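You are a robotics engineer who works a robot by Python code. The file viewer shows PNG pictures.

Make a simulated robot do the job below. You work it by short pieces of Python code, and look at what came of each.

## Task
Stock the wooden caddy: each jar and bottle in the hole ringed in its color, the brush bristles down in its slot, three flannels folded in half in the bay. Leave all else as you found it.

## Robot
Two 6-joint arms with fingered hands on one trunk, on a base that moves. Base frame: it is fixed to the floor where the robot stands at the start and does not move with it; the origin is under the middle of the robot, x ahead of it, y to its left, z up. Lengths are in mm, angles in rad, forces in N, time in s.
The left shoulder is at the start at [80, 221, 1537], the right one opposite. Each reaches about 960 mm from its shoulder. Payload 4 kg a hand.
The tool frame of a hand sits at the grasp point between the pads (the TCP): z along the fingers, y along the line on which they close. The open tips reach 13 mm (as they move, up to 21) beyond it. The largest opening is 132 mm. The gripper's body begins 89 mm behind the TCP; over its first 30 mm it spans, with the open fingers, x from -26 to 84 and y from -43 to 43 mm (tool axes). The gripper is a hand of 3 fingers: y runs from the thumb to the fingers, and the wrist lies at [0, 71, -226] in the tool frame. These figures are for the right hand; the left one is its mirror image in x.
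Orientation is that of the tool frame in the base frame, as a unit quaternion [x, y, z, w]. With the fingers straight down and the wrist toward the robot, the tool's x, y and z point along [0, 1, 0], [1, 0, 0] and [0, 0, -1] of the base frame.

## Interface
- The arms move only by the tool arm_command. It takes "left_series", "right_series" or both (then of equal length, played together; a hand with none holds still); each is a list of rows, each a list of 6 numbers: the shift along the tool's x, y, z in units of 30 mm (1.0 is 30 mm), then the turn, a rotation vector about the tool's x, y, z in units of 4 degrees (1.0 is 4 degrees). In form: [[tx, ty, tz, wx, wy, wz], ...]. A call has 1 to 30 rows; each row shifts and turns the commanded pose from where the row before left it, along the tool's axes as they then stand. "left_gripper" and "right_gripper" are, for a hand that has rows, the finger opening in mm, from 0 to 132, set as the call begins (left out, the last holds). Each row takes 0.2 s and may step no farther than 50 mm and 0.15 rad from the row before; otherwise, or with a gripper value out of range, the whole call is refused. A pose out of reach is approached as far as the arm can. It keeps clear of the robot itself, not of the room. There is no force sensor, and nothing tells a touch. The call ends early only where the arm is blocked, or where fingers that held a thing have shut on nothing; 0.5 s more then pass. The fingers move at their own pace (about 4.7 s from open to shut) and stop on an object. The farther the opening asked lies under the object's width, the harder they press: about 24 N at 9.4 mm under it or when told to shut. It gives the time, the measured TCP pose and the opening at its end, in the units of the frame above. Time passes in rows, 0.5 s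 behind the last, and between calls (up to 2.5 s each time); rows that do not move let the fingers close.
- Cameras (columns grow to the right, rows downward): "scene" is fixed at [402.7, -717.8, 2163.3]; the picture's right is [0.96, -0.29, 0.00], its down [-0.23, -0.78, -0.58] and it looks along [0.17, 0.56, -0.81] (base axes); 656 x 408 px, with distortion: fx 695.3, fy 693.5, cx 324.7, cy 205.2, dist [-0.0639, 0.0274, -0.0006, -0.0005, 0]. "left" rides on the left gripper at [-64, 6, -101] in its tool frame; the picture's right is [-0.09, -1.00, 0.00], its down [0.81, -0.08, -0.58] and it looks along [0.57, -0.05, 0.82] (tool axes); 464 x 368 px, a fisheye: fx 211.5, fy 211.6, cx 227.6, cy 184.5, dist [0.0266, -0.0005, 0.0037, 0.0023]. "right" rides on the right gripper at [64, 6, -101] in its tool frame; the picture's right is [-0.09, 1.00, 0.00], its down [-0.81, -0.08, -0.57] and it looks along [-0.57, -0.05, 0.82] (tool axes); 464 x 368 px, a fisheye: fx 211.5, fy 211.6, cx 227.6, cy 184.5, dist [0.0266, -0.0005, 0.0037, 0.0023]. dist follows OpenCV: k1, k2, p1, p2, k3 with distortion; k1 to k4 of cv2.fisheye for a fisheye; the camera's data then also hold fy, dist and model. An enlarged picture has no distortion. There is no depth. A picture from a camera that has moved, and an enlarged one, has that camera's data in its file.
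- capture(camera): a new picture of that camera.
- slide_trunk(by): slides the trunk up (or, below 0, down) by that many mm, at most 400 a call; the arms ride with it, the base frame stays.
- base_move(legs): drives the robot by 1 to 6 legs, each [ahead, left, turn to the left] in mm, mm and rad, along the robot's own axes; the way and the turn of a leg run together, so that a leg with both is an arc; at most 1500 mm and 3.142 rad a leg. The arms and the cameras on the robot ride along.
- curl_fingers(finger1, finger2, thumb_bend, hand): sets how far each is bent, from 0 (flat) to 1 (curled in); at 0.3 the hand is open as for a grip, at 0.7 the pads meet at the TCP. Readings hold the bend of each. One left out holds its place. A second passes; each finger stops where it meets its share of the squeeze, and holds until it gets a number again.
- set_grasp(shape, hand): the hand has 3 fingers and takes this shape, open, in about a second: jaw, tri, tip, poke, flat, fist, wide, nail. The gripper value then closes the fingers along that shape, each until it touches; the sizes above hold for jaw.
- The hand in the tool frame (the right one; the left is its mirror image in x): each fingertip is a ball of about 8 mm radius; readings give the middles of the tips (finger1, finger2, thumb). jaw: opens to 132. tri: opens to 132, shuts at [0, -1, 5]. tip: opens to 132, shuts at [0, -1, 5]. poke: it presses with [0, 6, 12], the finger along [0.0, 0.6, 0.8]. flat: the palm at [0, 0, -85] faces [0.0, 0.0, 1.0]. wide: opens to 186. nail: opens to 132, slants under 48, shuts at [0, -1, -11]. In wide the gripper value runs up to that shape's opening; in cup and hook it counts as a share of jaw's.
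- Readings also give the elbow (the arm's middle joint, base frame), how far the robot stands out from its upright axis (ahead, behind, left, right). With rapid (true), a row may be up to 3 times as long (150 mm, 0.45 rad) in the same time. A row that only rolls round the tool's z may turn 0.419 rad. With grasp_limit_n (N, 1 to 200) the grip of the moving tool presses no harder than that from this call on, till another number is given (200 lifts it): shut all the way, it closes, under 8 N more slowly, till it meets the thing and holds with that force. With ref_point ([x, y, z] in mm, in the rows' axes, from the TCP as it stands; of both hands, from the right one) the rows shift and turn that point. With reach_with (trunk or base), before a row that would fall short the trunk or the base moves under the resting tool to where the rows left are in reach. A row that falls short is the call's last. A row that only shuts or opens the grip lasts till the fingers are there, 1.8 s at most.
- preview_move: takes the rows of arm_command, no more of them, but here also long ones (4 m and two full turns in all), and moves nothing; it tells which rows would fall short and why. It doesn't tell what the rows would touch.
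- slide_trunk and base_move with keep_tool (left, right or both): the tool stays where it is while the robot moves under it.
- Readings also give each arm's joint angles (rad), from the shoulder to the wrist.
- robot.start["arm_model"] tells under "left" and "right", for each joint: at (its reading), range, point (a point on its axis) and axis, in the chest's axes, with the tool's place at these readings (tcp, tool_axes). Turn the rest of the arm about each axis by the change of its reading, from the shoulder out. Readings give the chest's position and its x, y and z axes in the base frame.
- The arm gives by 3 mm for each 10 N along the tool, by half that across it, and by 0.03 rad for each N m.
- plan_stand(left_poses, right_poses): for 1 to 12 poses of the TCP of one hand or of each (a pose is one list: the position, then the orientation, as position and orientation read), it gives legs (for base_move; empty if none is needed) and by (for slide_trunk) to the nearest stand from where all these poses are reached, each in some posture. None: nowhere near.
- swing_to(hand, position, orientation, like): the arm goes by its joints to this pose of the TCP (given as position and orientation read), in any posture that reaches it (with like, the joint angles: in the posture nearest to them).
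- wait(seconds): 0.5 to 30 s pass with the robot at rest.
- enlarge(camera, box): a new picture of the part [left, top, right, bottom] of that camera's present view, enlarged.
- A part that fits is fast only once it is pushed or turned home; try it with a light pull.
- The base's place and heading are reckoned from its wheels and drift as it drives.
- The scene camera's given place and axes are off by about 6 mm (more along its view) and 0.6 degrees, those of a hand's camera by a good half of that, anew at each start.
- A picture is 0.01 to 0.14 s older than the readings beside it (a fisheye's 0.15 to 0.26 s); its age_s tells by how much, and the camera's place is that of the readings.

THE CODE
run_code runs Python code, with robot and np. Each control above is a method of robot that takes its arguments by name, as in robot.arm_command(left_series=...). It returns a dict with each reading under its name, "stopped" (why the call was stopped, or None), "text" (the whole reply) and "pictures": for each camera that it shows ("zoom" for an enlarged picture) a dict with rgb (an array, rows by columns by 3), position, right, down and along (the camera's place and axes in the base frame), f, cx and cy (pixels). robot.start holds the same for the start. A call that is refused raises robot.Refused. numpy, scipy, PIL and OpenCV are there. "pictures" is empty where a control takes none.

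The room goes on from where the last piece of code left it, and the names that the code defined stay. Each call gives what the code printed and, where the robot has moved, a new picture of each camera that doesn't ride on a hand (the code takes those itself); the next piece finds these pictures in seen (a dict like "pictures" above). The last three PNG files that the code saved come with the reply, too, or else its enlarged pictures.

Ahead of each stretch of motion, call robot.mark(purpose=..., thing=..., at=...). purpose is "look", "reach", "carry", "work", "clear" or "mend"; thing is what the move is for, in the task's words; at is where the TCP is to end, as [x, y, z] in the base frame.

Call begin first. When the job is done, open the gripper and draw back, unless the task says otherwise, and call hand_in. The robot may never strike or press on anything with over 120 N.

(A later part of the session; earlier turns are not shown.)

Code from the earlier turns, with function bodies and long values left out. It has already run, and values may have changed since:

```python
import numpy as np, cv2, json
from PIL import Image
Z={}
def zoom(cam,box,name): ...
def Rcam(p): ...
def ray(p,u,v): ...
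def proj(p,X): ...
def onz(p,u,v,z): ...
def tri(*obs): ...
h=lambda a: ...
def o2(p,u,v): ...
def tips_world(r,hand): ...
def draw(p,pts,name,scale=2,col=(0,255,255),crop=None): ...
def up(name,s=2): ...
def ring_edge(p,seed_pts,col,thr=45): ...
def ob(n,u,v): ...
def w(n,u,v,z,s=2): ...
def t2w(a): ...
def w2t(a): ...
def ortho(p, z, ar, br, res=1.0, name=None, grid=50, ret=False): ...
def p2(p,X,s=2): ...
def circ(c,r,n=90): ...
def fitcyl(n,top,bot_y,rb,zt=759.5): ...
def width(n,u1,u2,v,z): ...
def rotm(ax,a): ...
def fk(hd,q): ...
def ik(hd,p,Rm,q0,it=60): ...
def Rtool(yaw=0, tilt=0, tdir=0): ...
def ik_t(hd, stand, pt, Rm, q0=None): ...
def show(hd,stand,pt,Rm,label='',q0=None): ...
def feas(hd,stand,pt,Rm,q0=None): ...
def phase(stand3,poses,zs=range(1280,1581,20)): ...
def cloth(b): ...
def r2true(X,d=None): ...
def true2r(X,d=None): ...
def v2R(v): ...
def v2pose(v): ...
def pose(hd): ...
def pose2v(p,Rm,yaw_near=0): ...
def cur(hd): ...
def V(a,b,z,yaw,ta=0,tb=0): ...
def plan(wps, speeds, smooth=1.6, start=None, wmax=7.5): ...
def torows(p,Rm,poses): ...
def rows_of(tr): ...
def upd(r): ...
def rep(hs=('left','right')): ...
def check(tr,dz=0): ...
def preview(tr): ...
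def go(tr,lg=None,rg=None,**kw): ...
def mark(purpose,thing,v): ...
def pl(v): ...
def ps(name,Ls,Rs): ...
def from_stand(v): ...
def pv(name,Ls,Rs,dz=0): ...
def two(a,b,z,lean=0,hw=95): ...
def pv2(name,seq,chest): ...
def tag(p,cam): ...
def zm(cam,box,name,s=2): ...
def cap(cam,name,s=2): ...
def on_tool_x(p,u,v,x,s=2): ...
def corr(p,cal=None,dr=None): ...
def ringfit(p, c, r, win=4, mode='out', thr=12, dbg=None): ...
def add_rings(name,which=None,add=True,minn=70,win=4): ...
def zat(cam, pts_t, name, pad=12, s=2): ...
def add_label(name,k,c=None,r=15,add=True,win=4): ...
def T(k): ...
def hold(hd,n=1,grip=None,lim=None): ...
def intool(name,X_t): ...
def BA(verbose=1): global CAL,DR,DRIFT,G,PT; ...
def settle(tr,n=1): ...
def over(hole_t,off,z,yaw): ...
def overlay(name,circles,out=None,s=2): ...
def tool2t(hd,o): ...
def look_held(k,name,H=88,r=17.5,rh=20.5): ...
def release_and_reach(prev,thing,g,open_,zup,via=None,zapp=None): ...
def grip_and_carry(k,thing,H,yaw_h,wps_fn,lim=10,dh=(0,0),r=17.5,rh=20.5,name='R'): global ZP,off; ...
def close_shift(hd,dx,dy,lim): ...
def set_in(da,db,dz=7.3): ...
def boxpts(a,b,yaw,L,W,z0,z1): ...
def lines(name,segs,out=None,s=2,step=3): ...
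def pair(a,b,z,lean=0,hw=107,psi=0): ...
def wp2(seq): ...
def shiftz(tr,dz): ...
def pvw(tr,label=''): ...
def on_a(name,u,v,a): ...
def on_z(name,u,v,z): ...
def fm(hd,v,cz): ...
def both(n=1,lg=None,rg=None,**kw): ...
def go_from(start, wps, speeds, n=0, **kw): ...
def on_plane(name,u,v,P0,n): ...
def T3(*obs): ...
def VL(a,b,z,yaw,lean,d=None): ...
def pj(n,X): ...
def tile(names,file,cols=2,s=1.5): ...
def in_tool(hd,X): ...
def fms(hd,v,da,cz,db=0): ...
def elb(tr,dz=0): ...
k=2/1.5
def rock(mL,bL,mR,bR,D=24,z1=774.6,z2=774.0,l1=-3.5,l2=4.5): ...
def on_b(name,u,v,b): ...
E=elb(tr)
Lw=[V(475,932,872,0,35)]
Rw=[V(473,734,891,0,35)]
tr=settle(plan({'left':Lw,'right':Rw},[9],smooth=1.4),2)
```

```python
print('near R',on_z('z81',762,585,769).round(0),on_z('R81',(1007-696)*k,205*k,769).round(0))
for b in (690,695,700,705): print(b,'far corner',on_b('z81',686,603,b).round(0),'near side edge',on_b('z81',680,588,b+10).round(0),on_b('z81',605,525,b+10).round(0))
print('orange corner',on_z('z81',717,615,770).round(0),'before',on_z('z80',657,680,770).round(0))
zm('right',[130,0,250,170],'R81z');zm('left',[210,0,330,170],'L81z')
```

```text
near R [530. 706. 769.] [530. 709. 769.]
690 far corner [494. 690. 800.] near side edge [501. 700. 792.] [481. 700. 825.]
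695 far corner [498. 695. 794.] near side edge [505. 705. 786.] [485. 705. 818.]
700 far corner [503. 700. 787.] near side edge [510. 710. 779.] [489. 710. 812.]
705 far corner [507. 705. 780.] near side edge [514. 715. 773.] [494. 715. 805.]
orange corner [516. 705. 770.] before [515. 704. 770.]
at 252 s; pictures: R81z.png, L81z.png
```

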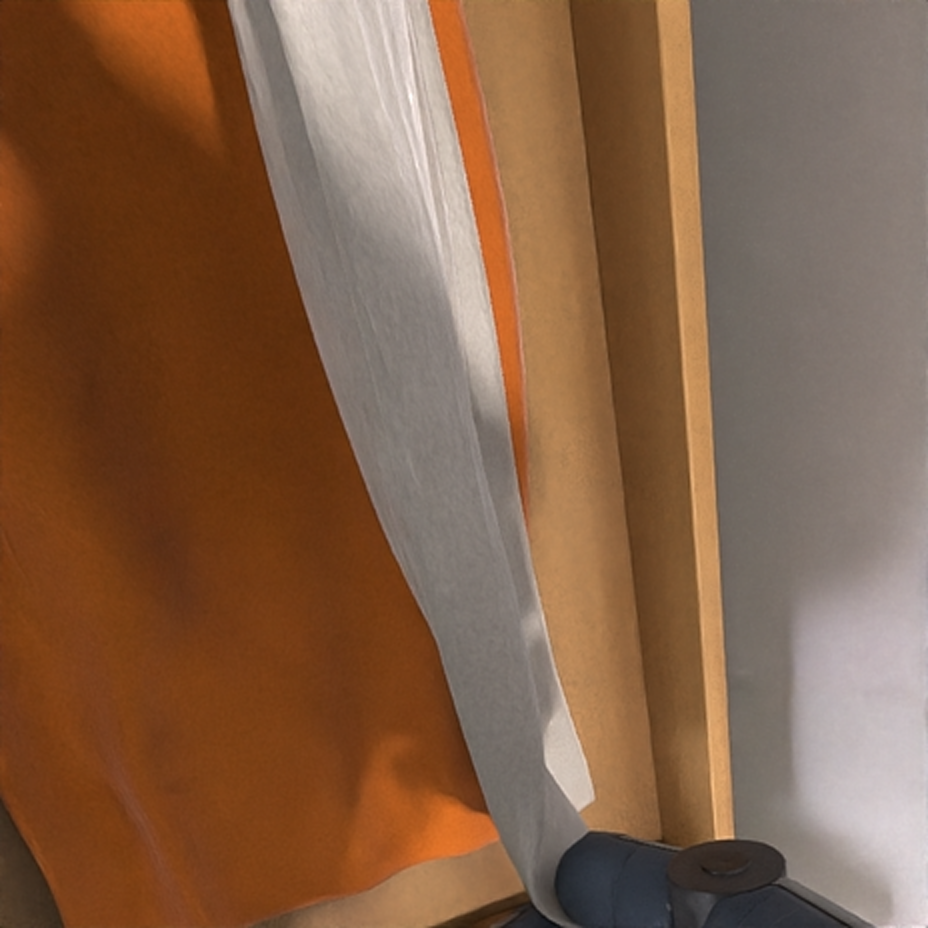

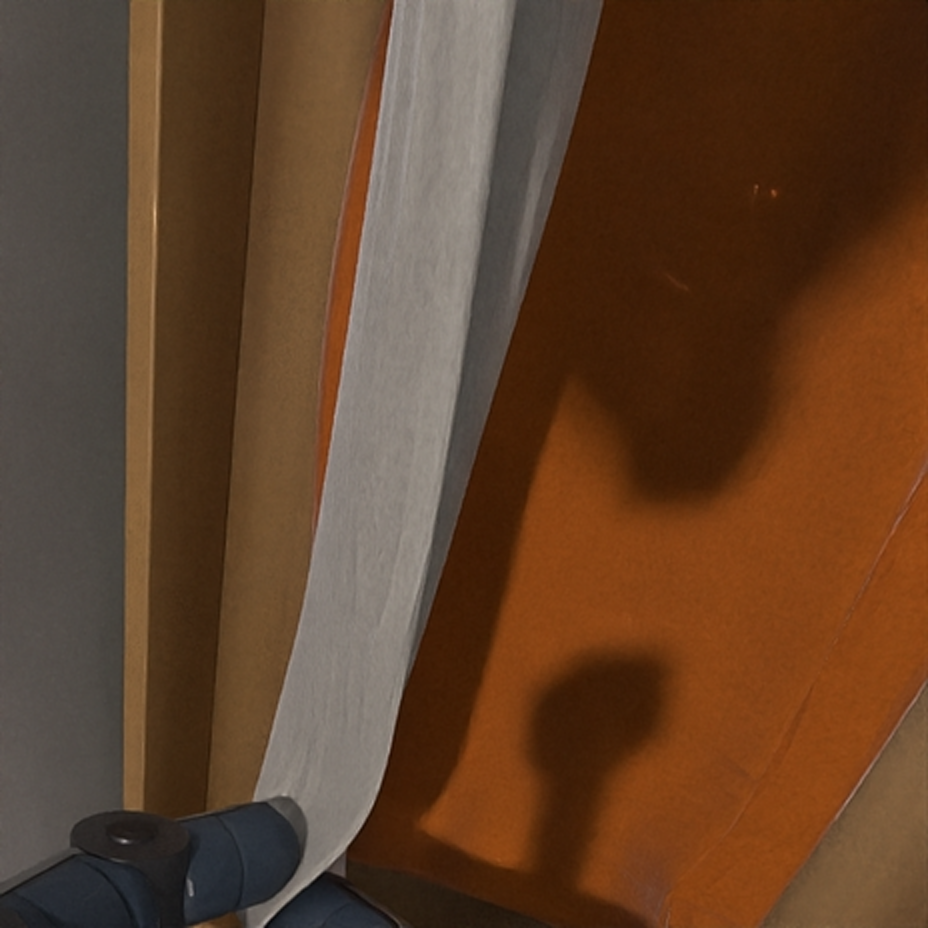

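```python
Lw=[V(500,934,867,0,36)];Rw=[V(514,737,877,0,37)]
tr=settle(plan({'left':Lw,'right':Rw},[9],smooth=1.4),2)
if pvw(tr):
    mark('carry','white flannel',Rw[-1])
    go(tr);rep()
    cap('left','L82',0);cap('right','R82',0);tile(['L82','R82'],'t1.png')
    zat('scene',[[450,700,766],[560,700,766],[470,730,900],[540,730,900]],'z82',pad=3)
```

```text
every row is in reach
  miss left [-0.3  0.6  0.7 -0.2 -0.  -0.4]
  miss right [ 0.3  0.1 -0.4  0.4 -0.2 -0.1]
left [499.7 934.6 867.7  -0.2  36.   -0.4] grip 0.0 q [ 0.43  0.27  1.48 -0.03 -1.81 -0.44] tips [[-11.7, -1.7, 4.5], [11.5, -2.4, 4.3], [-0.2, -13.5, 2.2]]
right [514.3 737.1 876.6   0.4  36.8  -0.1] grip 5.3 q [-0.78  0.81  0.62  0.03 -1.47  0.78] tips [[12.0, -4.1, 3.2], [-12.2, -2.2, 2.6], [-0.1, -15.4, 1.3]]
chest z 1421.5 t 253.4
at 254 s; pictures: scene, t1.png, z82.png
```

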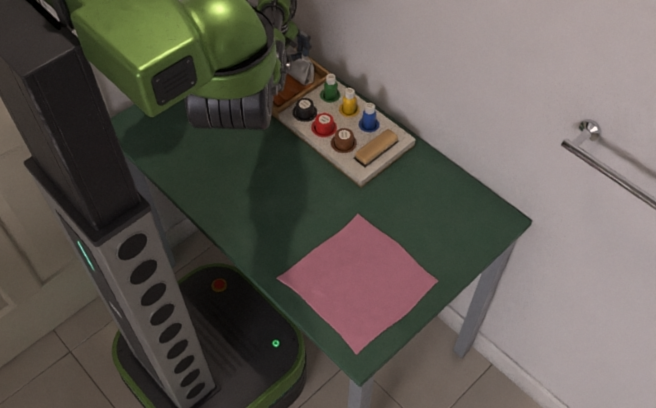

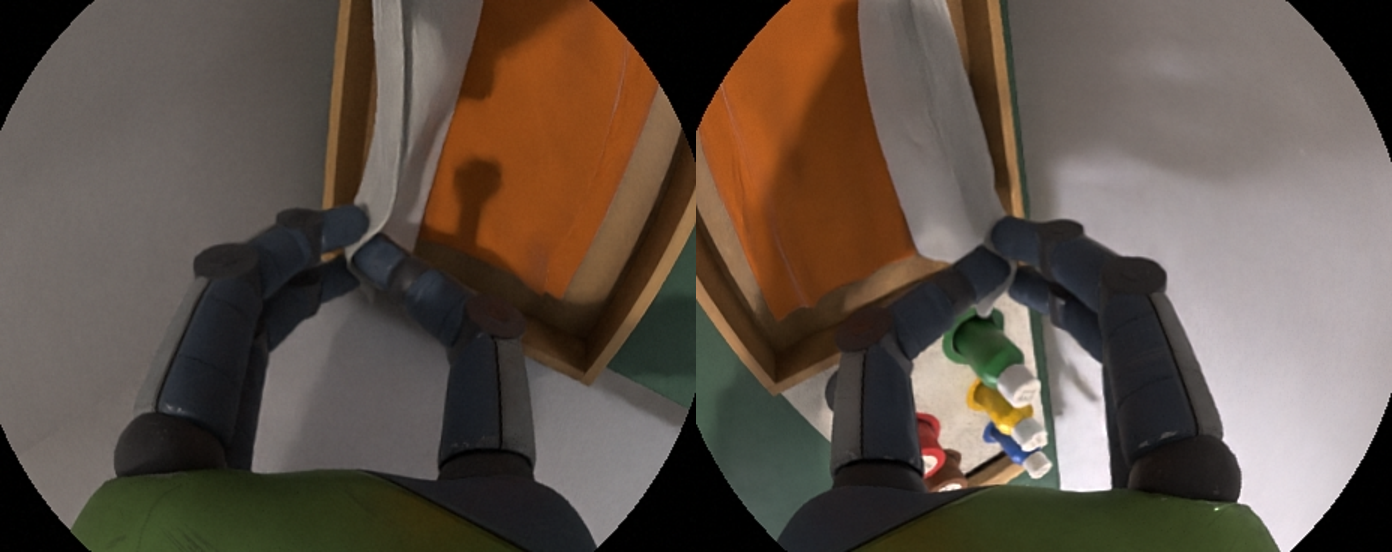

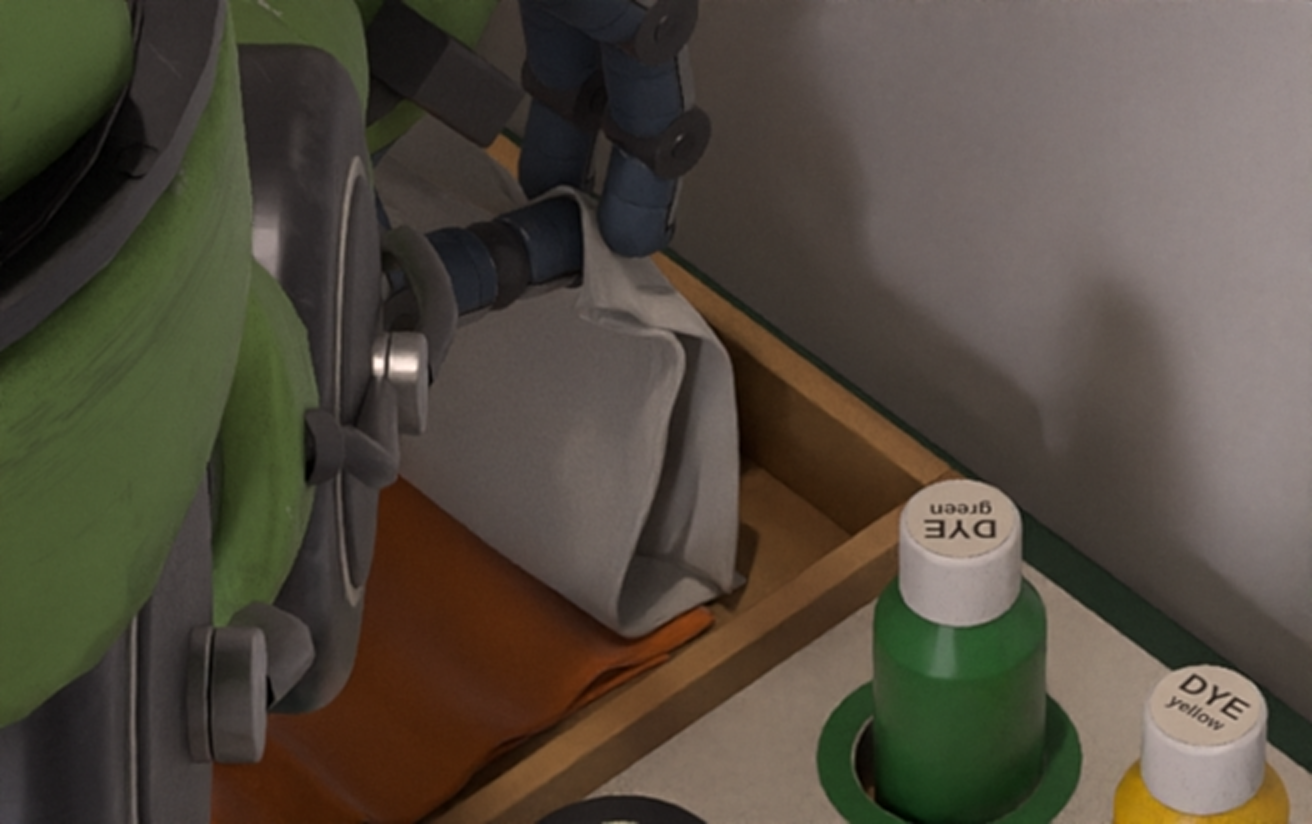

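```python
Lw=[V(487,934.5,862,0,35),V(436,934.5,814,0,24),V(428,934.5,807,0,22)]
Rw=[V(500,737,871,0,36),V(443,737,812,0,25),V(436,737,805,0,23)]
tr=settle(plan({'left':Lw,'right':Rw},[8,12,8],smooth=1.4),2)
E=elb(tr);print(len(tr['left']),[E[hd][:,12].min().round(2) for hd in E],[E[hd][:,13].max().round(1) for hd in E])
if pvw(tr):
    mark('carry','white flannel',Rw[-1])
    go(tr);rep()
    cap('left','L83');cap('right','R83')
    zat('scene',[[400,700,766],[560,700,766],[410,760,830],[540,760,830]],'z83',pad=3)
```

```text
14 [np.float64(0.11), np.float64(0.18)] [np.float64(0.0), np.float64(2.5)]
 every row is in reach
  miss left [ 0.  -0.7  0.2  0.1 -0.2  0. ]
  miss right [ 0.8  0.8 -0.4  0.1  0.1  0.1]
left [428.  933.8 807.2   0.1  21.8   0. ] grip 0.0 q [ 0.44  0.23  1.4  -0.14 -1.91 -0.46] tips [[-11.7, -1.7, 4.5], [11.5, -2.4, 4.3], [-0.2, -13.5, 2.2]]
right [436.8 737.8 804.6   0.1  23.1   0.1] grip 5.3 q [-0.81  0.93  0.18  0.22 -1.32  0.73] tips [[12.0, -4.1, 3.2], [-12.2, -2.2, 2.6], [-0.1, -15.4, 1.3]]
chest z 1420.4 t 256.5
at 257 s; pictures: scene, L83.png, R83.png, z83.png
```

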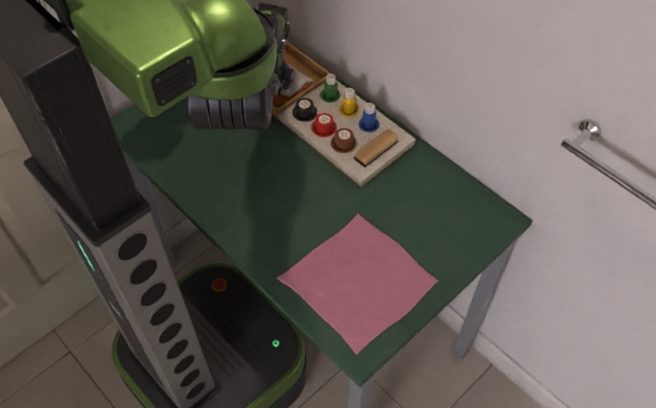

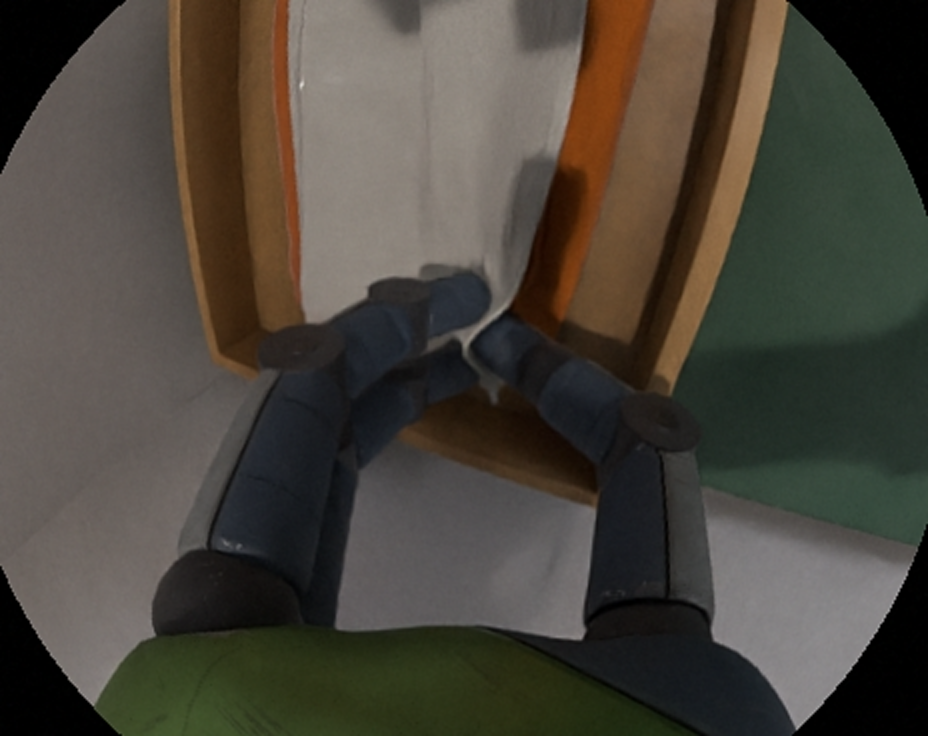

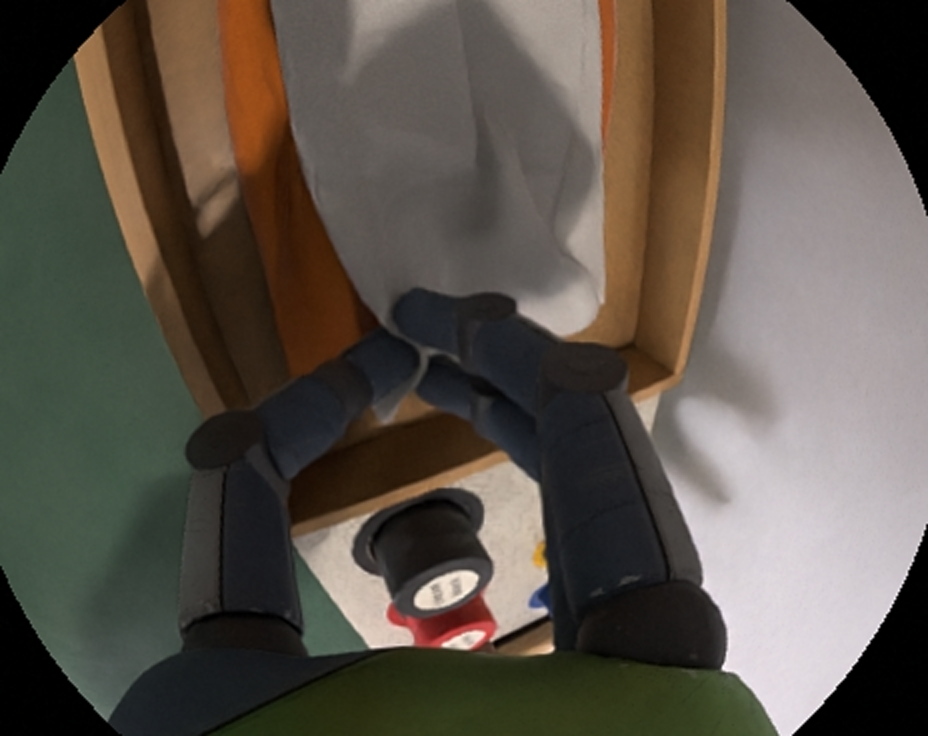

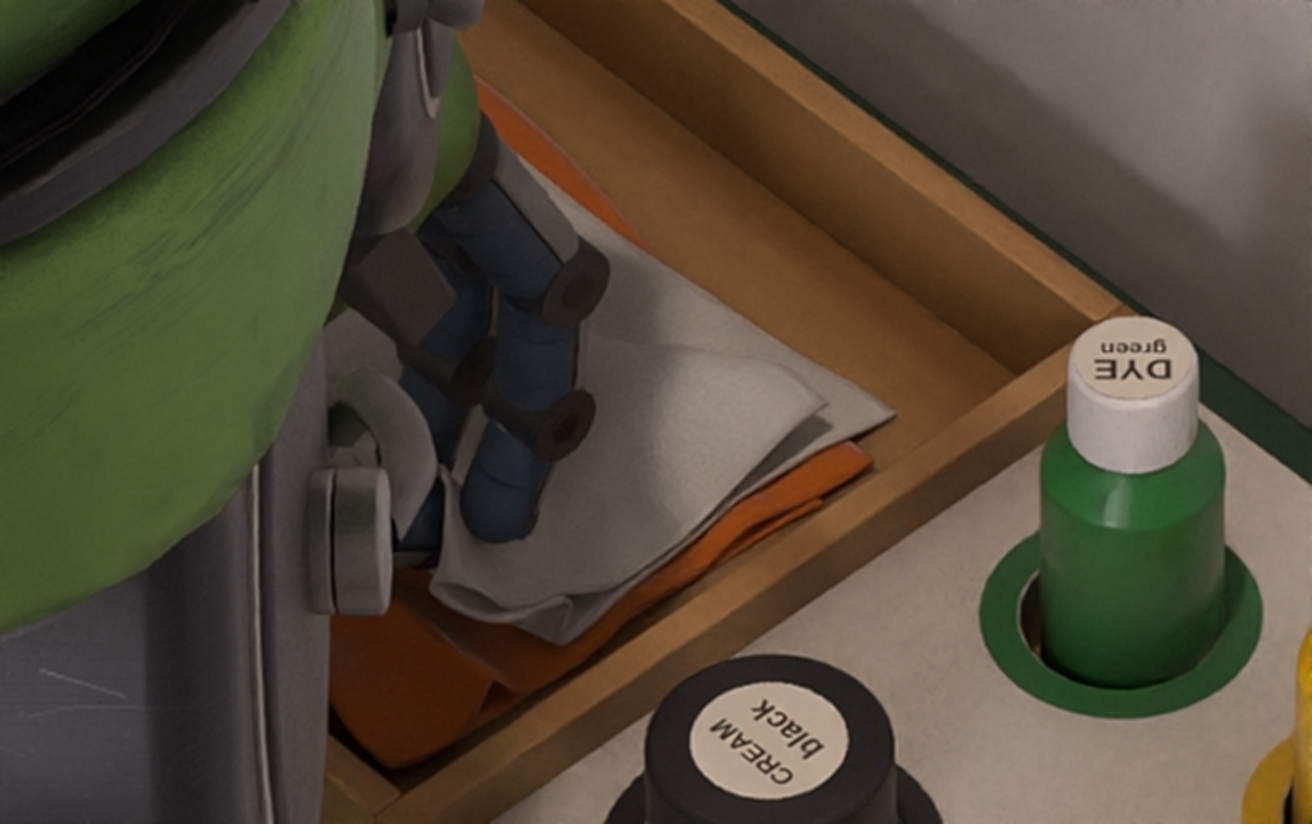

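```python
rep()
cap('left','L84'); cap('right','R84')
```

```text
left [428.  933.8 807.2   0.1  21.8   0. ] grip 0.0 q [ 0.44  0.23  1.4  -0.14 -1.91 -0.46] tips [[-11.7, -1.7, 4.5], [11.5, -2.4, 4.3], [-0.2, -13.5, 2.2]]
right [436.8 737.8 804.6   0.1  23.1   0.1] grip 5.3 q [-0.81  0.93  0.18  0.22 -1.32  0.73] tips [[12.0, -4.1, 3.2], [-12.2, -2.2, 2.6], [-0.1, -15.4, 1.3]]
chest z 1420.4 t 256.5
at 257 s; pictures: L84.png, R84.png
```

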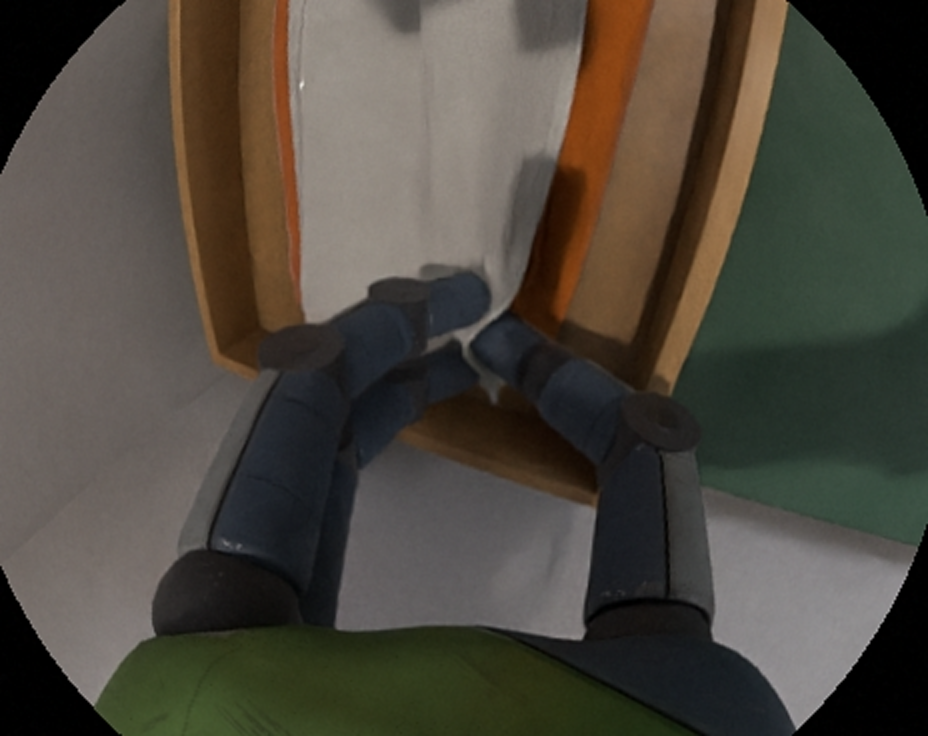

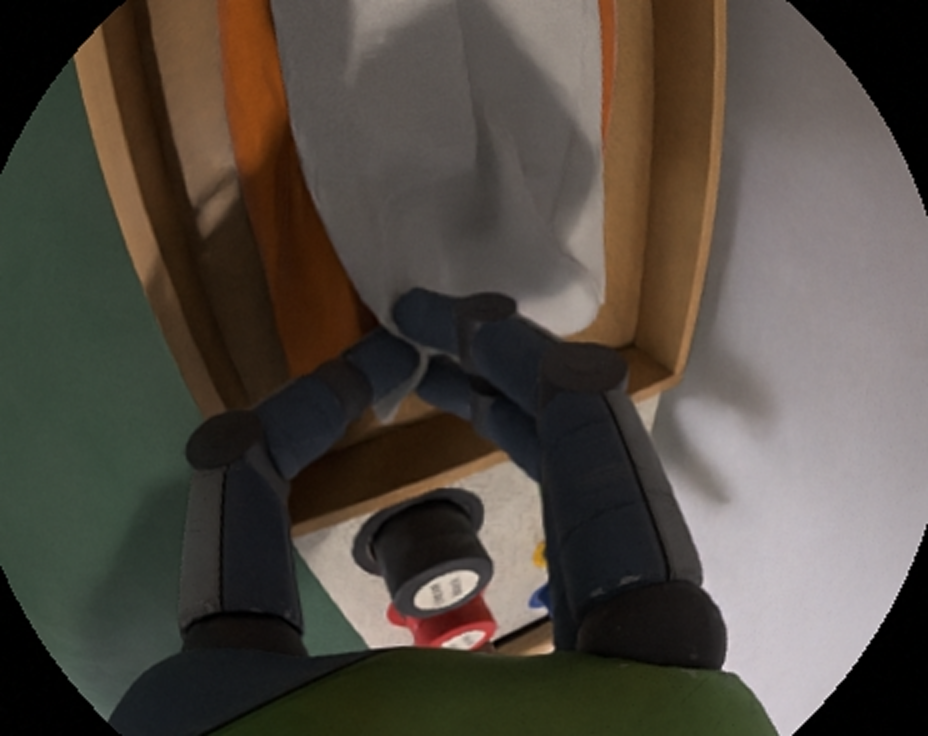

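```python
rep()
zm('right',[200,30,330,190],'Rz84')
zm('left',[120,0,220,170],'Lz84')
zat('scene',[[380,690,770],[560,690,770],[560,990,800],[380,990,830]],'z84',pad=6)
```

```text
left [428.  933.8 807.2   0.1  21.8   0. ] grip 0.0 q [ 0.44  0.23  1.4  -0.14 -1.91 -0.46] tips [[-11.7, -1.7, 4.5], [11.5, -2.4, 4.3], [-0.2, -13.5, 2.2]]
right [436.8 737.8 804.6   0.1  23.1   0.1] grip 5.3 q [-0.81  0.93  0.18  0.22 -1.32  0.73] tips [[12.0, -4.1, 3.2], [-12.2, -2.2, 2.6], [-0.1, -15.4, 1.3]]
chest z 1420.4 t 256.5
at 257 s; pictures: Rz84.png, Lz84.png, z84.png
```

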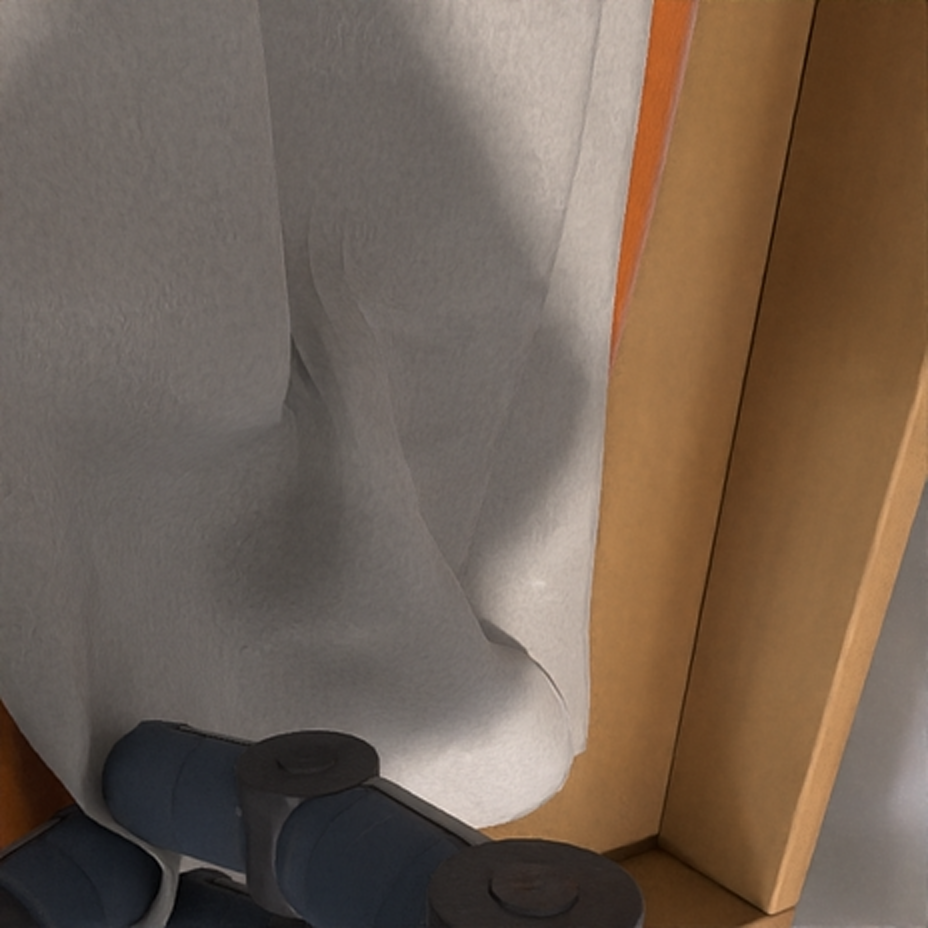

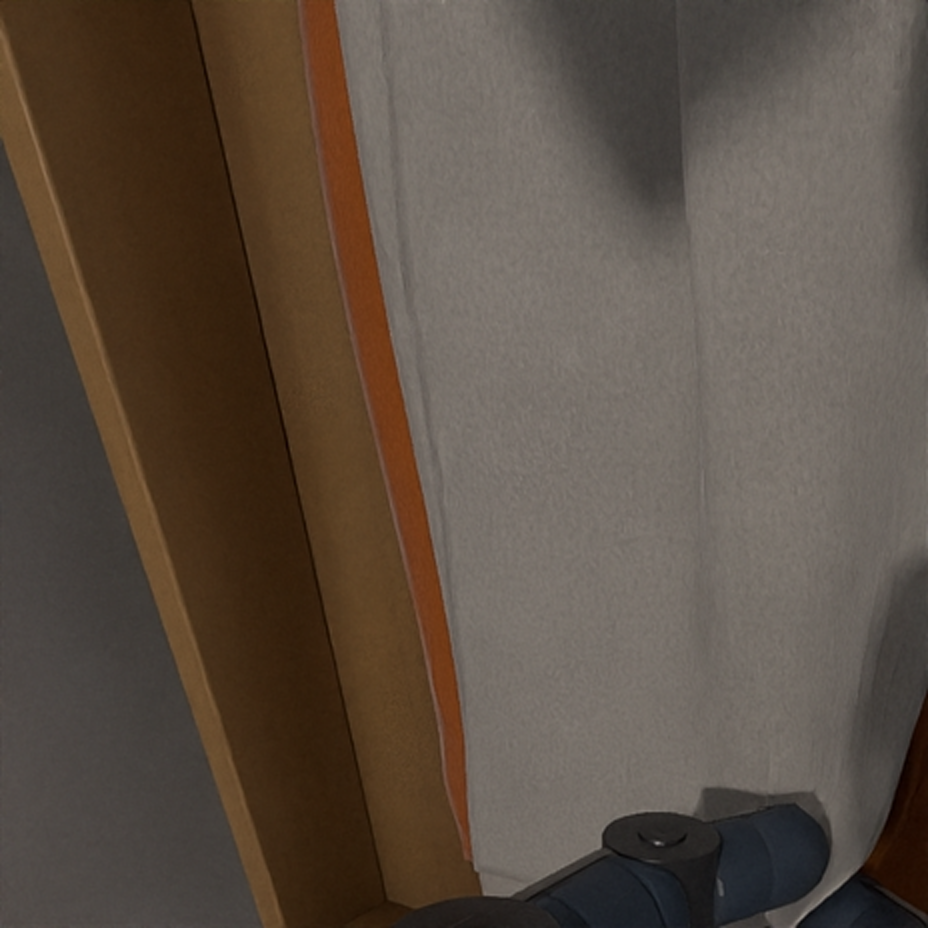

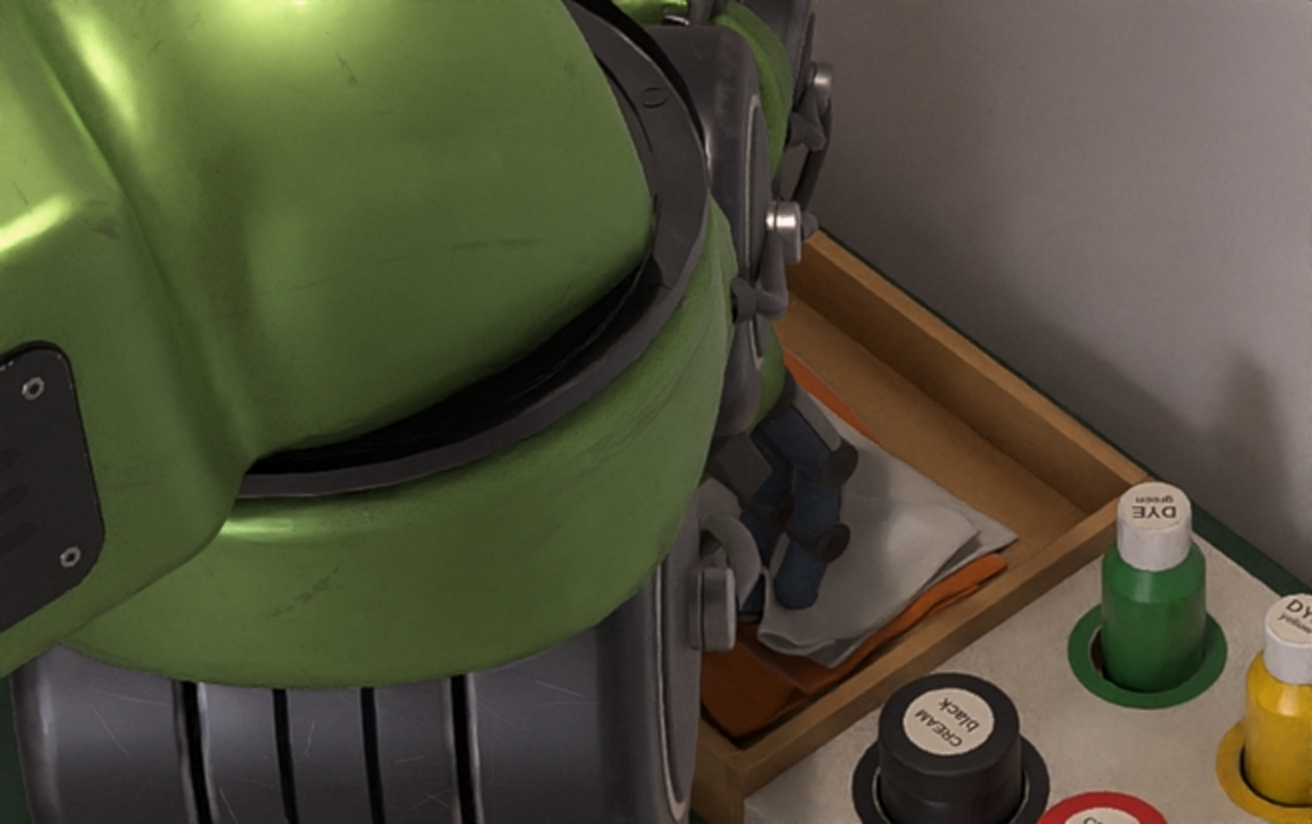

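```python
print('bottom corner',on_z('z84',1017,540,775),'top',on_z('z84',975,535,783))
print('R', on_z('Rz84',587,752,775), on_z('Rz84',570,715,783))
print('hem bottom/top R', on_z('Rz84',640,100,773), on_z('Rz84',590,100,776),on_z('Rz84',603,500,773), on_z('Rz84',482,500,776))
print('hem bottom/top L', on_z('Lz84',350,100,773), on_z('Lz84',387,100,776))
cl,cr=cur('left'),cur('right')
seq=[(V(cl[0]-2,cl[1],cl[2]+1.5,0,22),V(cr[0]-2,cr[1],cr[2]+2,0,23)),
     (V(420,934,822,0,24),V(426,738,821,0,24)),
     (V(405,934,868,0,32),V(405,738,868,0,32))]
tr=settle(plan(wp2(seq),[0.7,8,18]),2)
print(len(tr['left'])); print(pvw(tr))
E=elb(tr); print({k:(v[:,12].min().round(2),v[:,13].max().round(2)) for k,v in E.items()})
```

```text
bottom corner [523.44 708.28 775.  ] top [508.96 714.37 783.  ]
R [524.75 719.83 775.  ] [512.34 733.59 783.  ]
hem bottom/top R [520.52 816.27 773.  ] [509.74 816.35 776.  ] [522.75 765.47 773.  ] [496.59 770.22 776.  ]
hem bottom/top L [520.71 833.55 773.  ] [511.02 834.4  776.  ]
13
 every row is in reach
True
{'left': (np.float64(0.07), np.float64(0.01)), 'right': (np.float64(0.0), np.float64(839.76))}
at 257 s; pictures: scene
```

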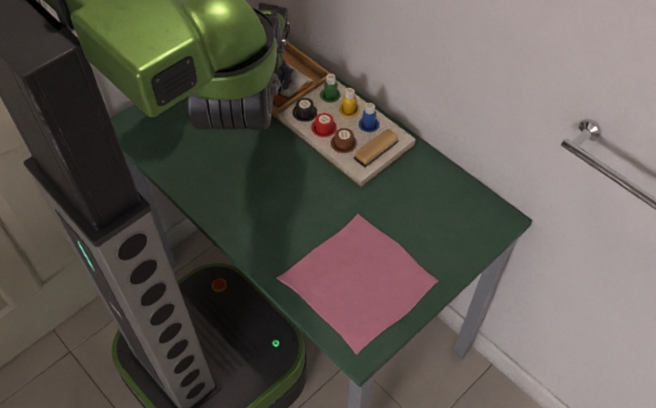

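```python
print(E['right'][:,[12,13]].round(2).T)
mark('clear','white flannel',tr['right'][-1])
r=go(tr,lg=30,rg=30); print(r['stopped']); rep()
cap('left','L85'); cap('right','R85')
zat('scene',[[380,690,770],[560,690,770],[560,990,800],[380,990,830]],'z85',pad=6)
```

```text
[[  0.13   0.16   0.18   0.18   0.18   0.     0.     0.     0.     0.     0.     0.     0.  ]
 [  2.87   2.42   2.04   1.7    0.44  42.38 839.76 770.9  614.59  48.69  52.06  52.06  52.06]]
  miss left [ 0.2 -0.2 -0.5  0.3 -0.1  0.2]
  miss right [-0.9 -0.4 -0.5 -0.3  0.1 -0. ]
None
left [405.2 933.8 867.5   0.3  31.9   0.2] grip 30.2 q [ 0.5   0.08  1.74 -0.07 -1.94 -0.52] tips [[-11.5, 23.3, 5.8], [12.3, 23.4, 6.2], [0.1, -24.1, 3.8]]
right [404.1 737.6 867.5  -0.3  32.1  -0. ] grip 30.2 q [-0.89  0.54  1.09  0.11 -1.7   0.91] tips [[11.8, 22.9, 5.1], [-11.9, 23.8, 5.4], [-0.3, -24.2, 4.7]]
chest z 1421.1 t 260.6
at 261 s; pictures: scene, L85.png, R85.png, z85.png
```

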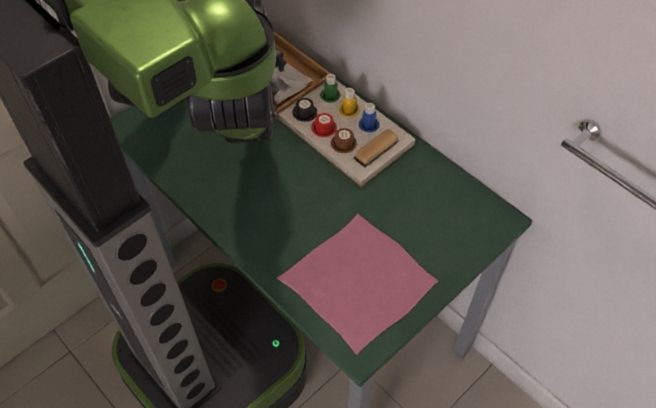

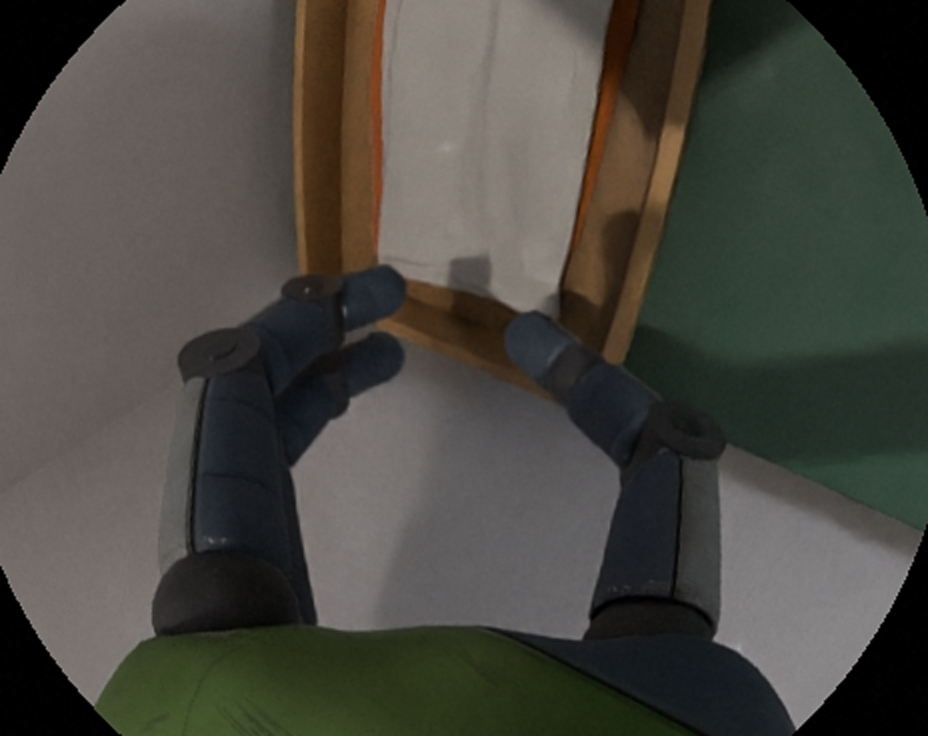

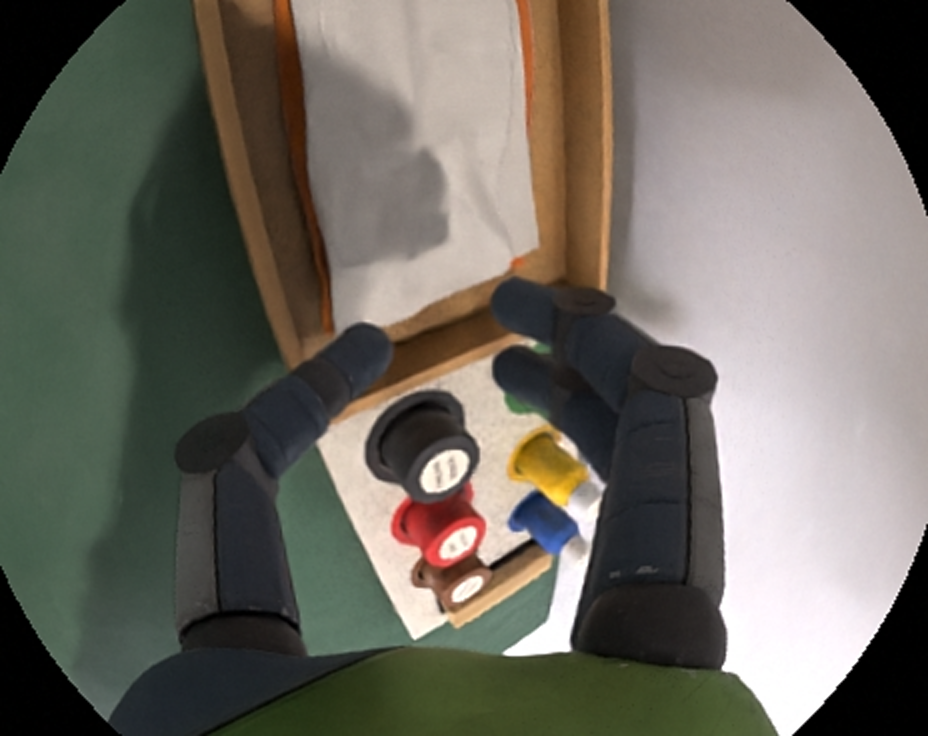

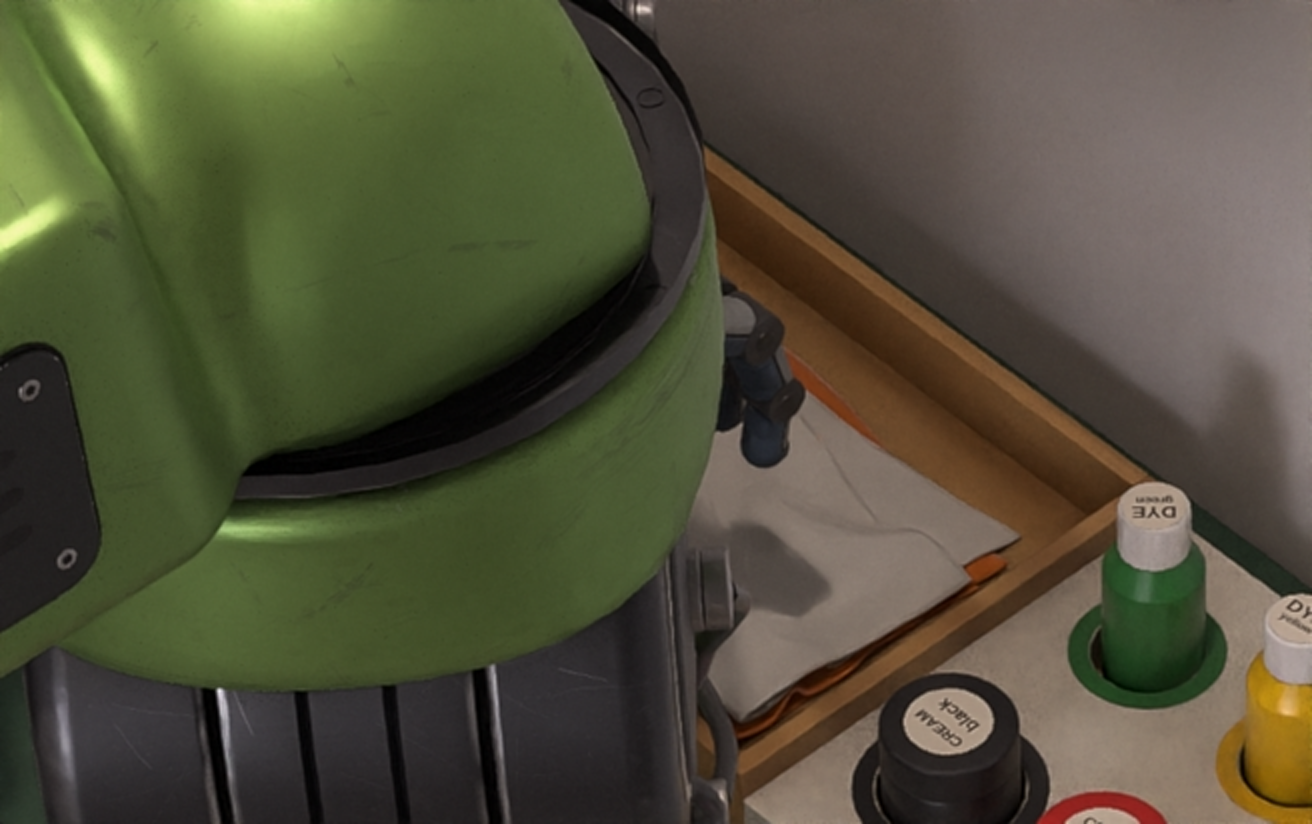

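```python
print('bottom corner',on_z('z85',1017,540,774),'top',on_z('z85',970,581,777))
zm('right',[130,0,290,180],'Rz85'); zm('left',[170,0,320,170],'Lz85')
a=ortho(Z['Lz85'],775,(360,570),(780,1000),0.4,None,0,True); b=ortho(Z['Rz85'],775,(360,570),(670,890),0.4,None,0,True)
ortho(Z['Lz85'],775,(360,570),(780,1000),0.35,'oL.png',20); ortho(Z['Rz85'],775,(360,570),(670,890),0.35,'oR.png',20)
im=np.hstack([np.array(Image.open('oL.png')),np.array(Image.open('oR.png'))]); Image.fromarray(im).save('o85.png')
```

```text
bottom corner [524.11 709.03 774.  ] top [496.28 703.37 777.  ]
at 261 s; pictures: oL.png, oR.png, o85.png
```

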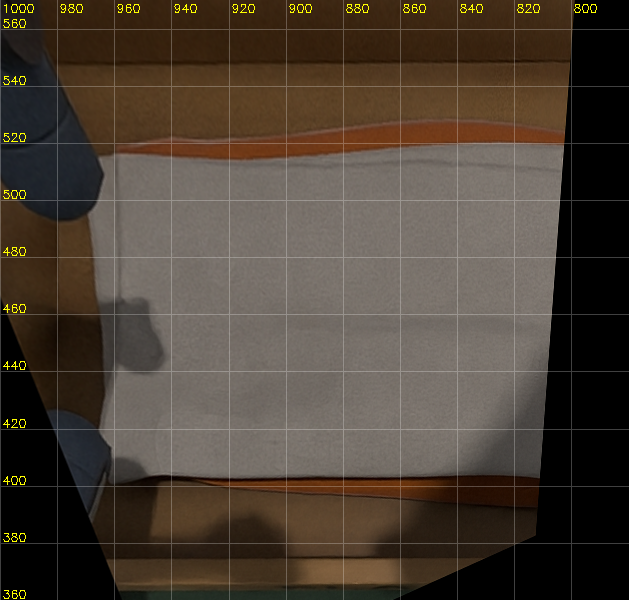

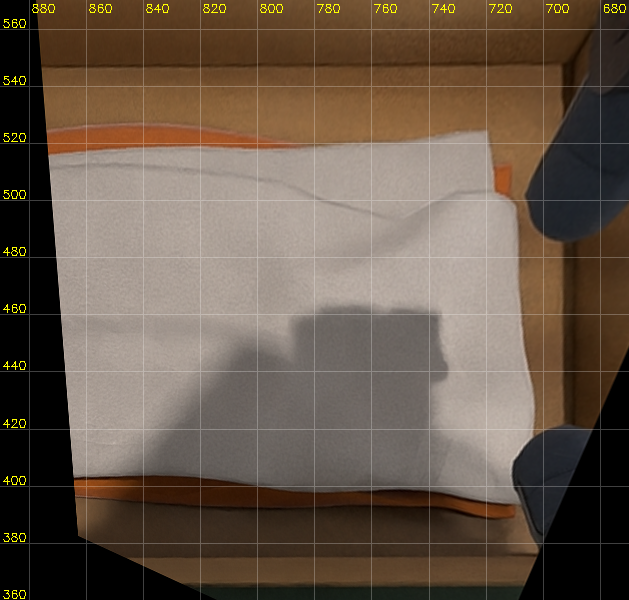

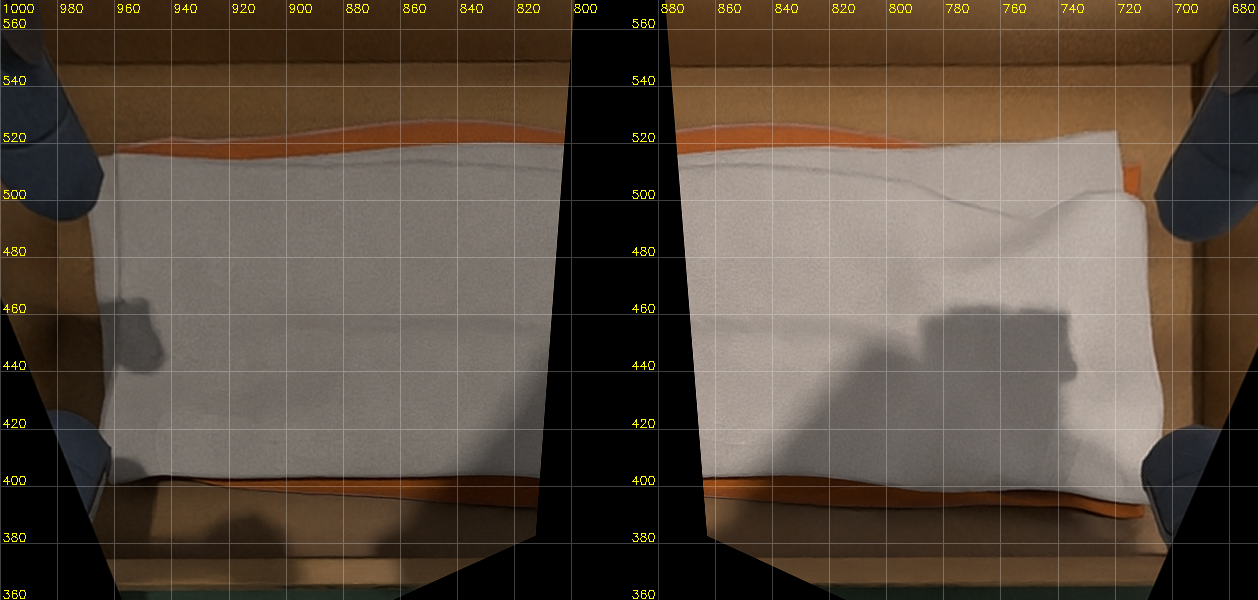

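```python
up('Rz85',2)
```

```text
at 261 s; pictures: Rz85.png
```

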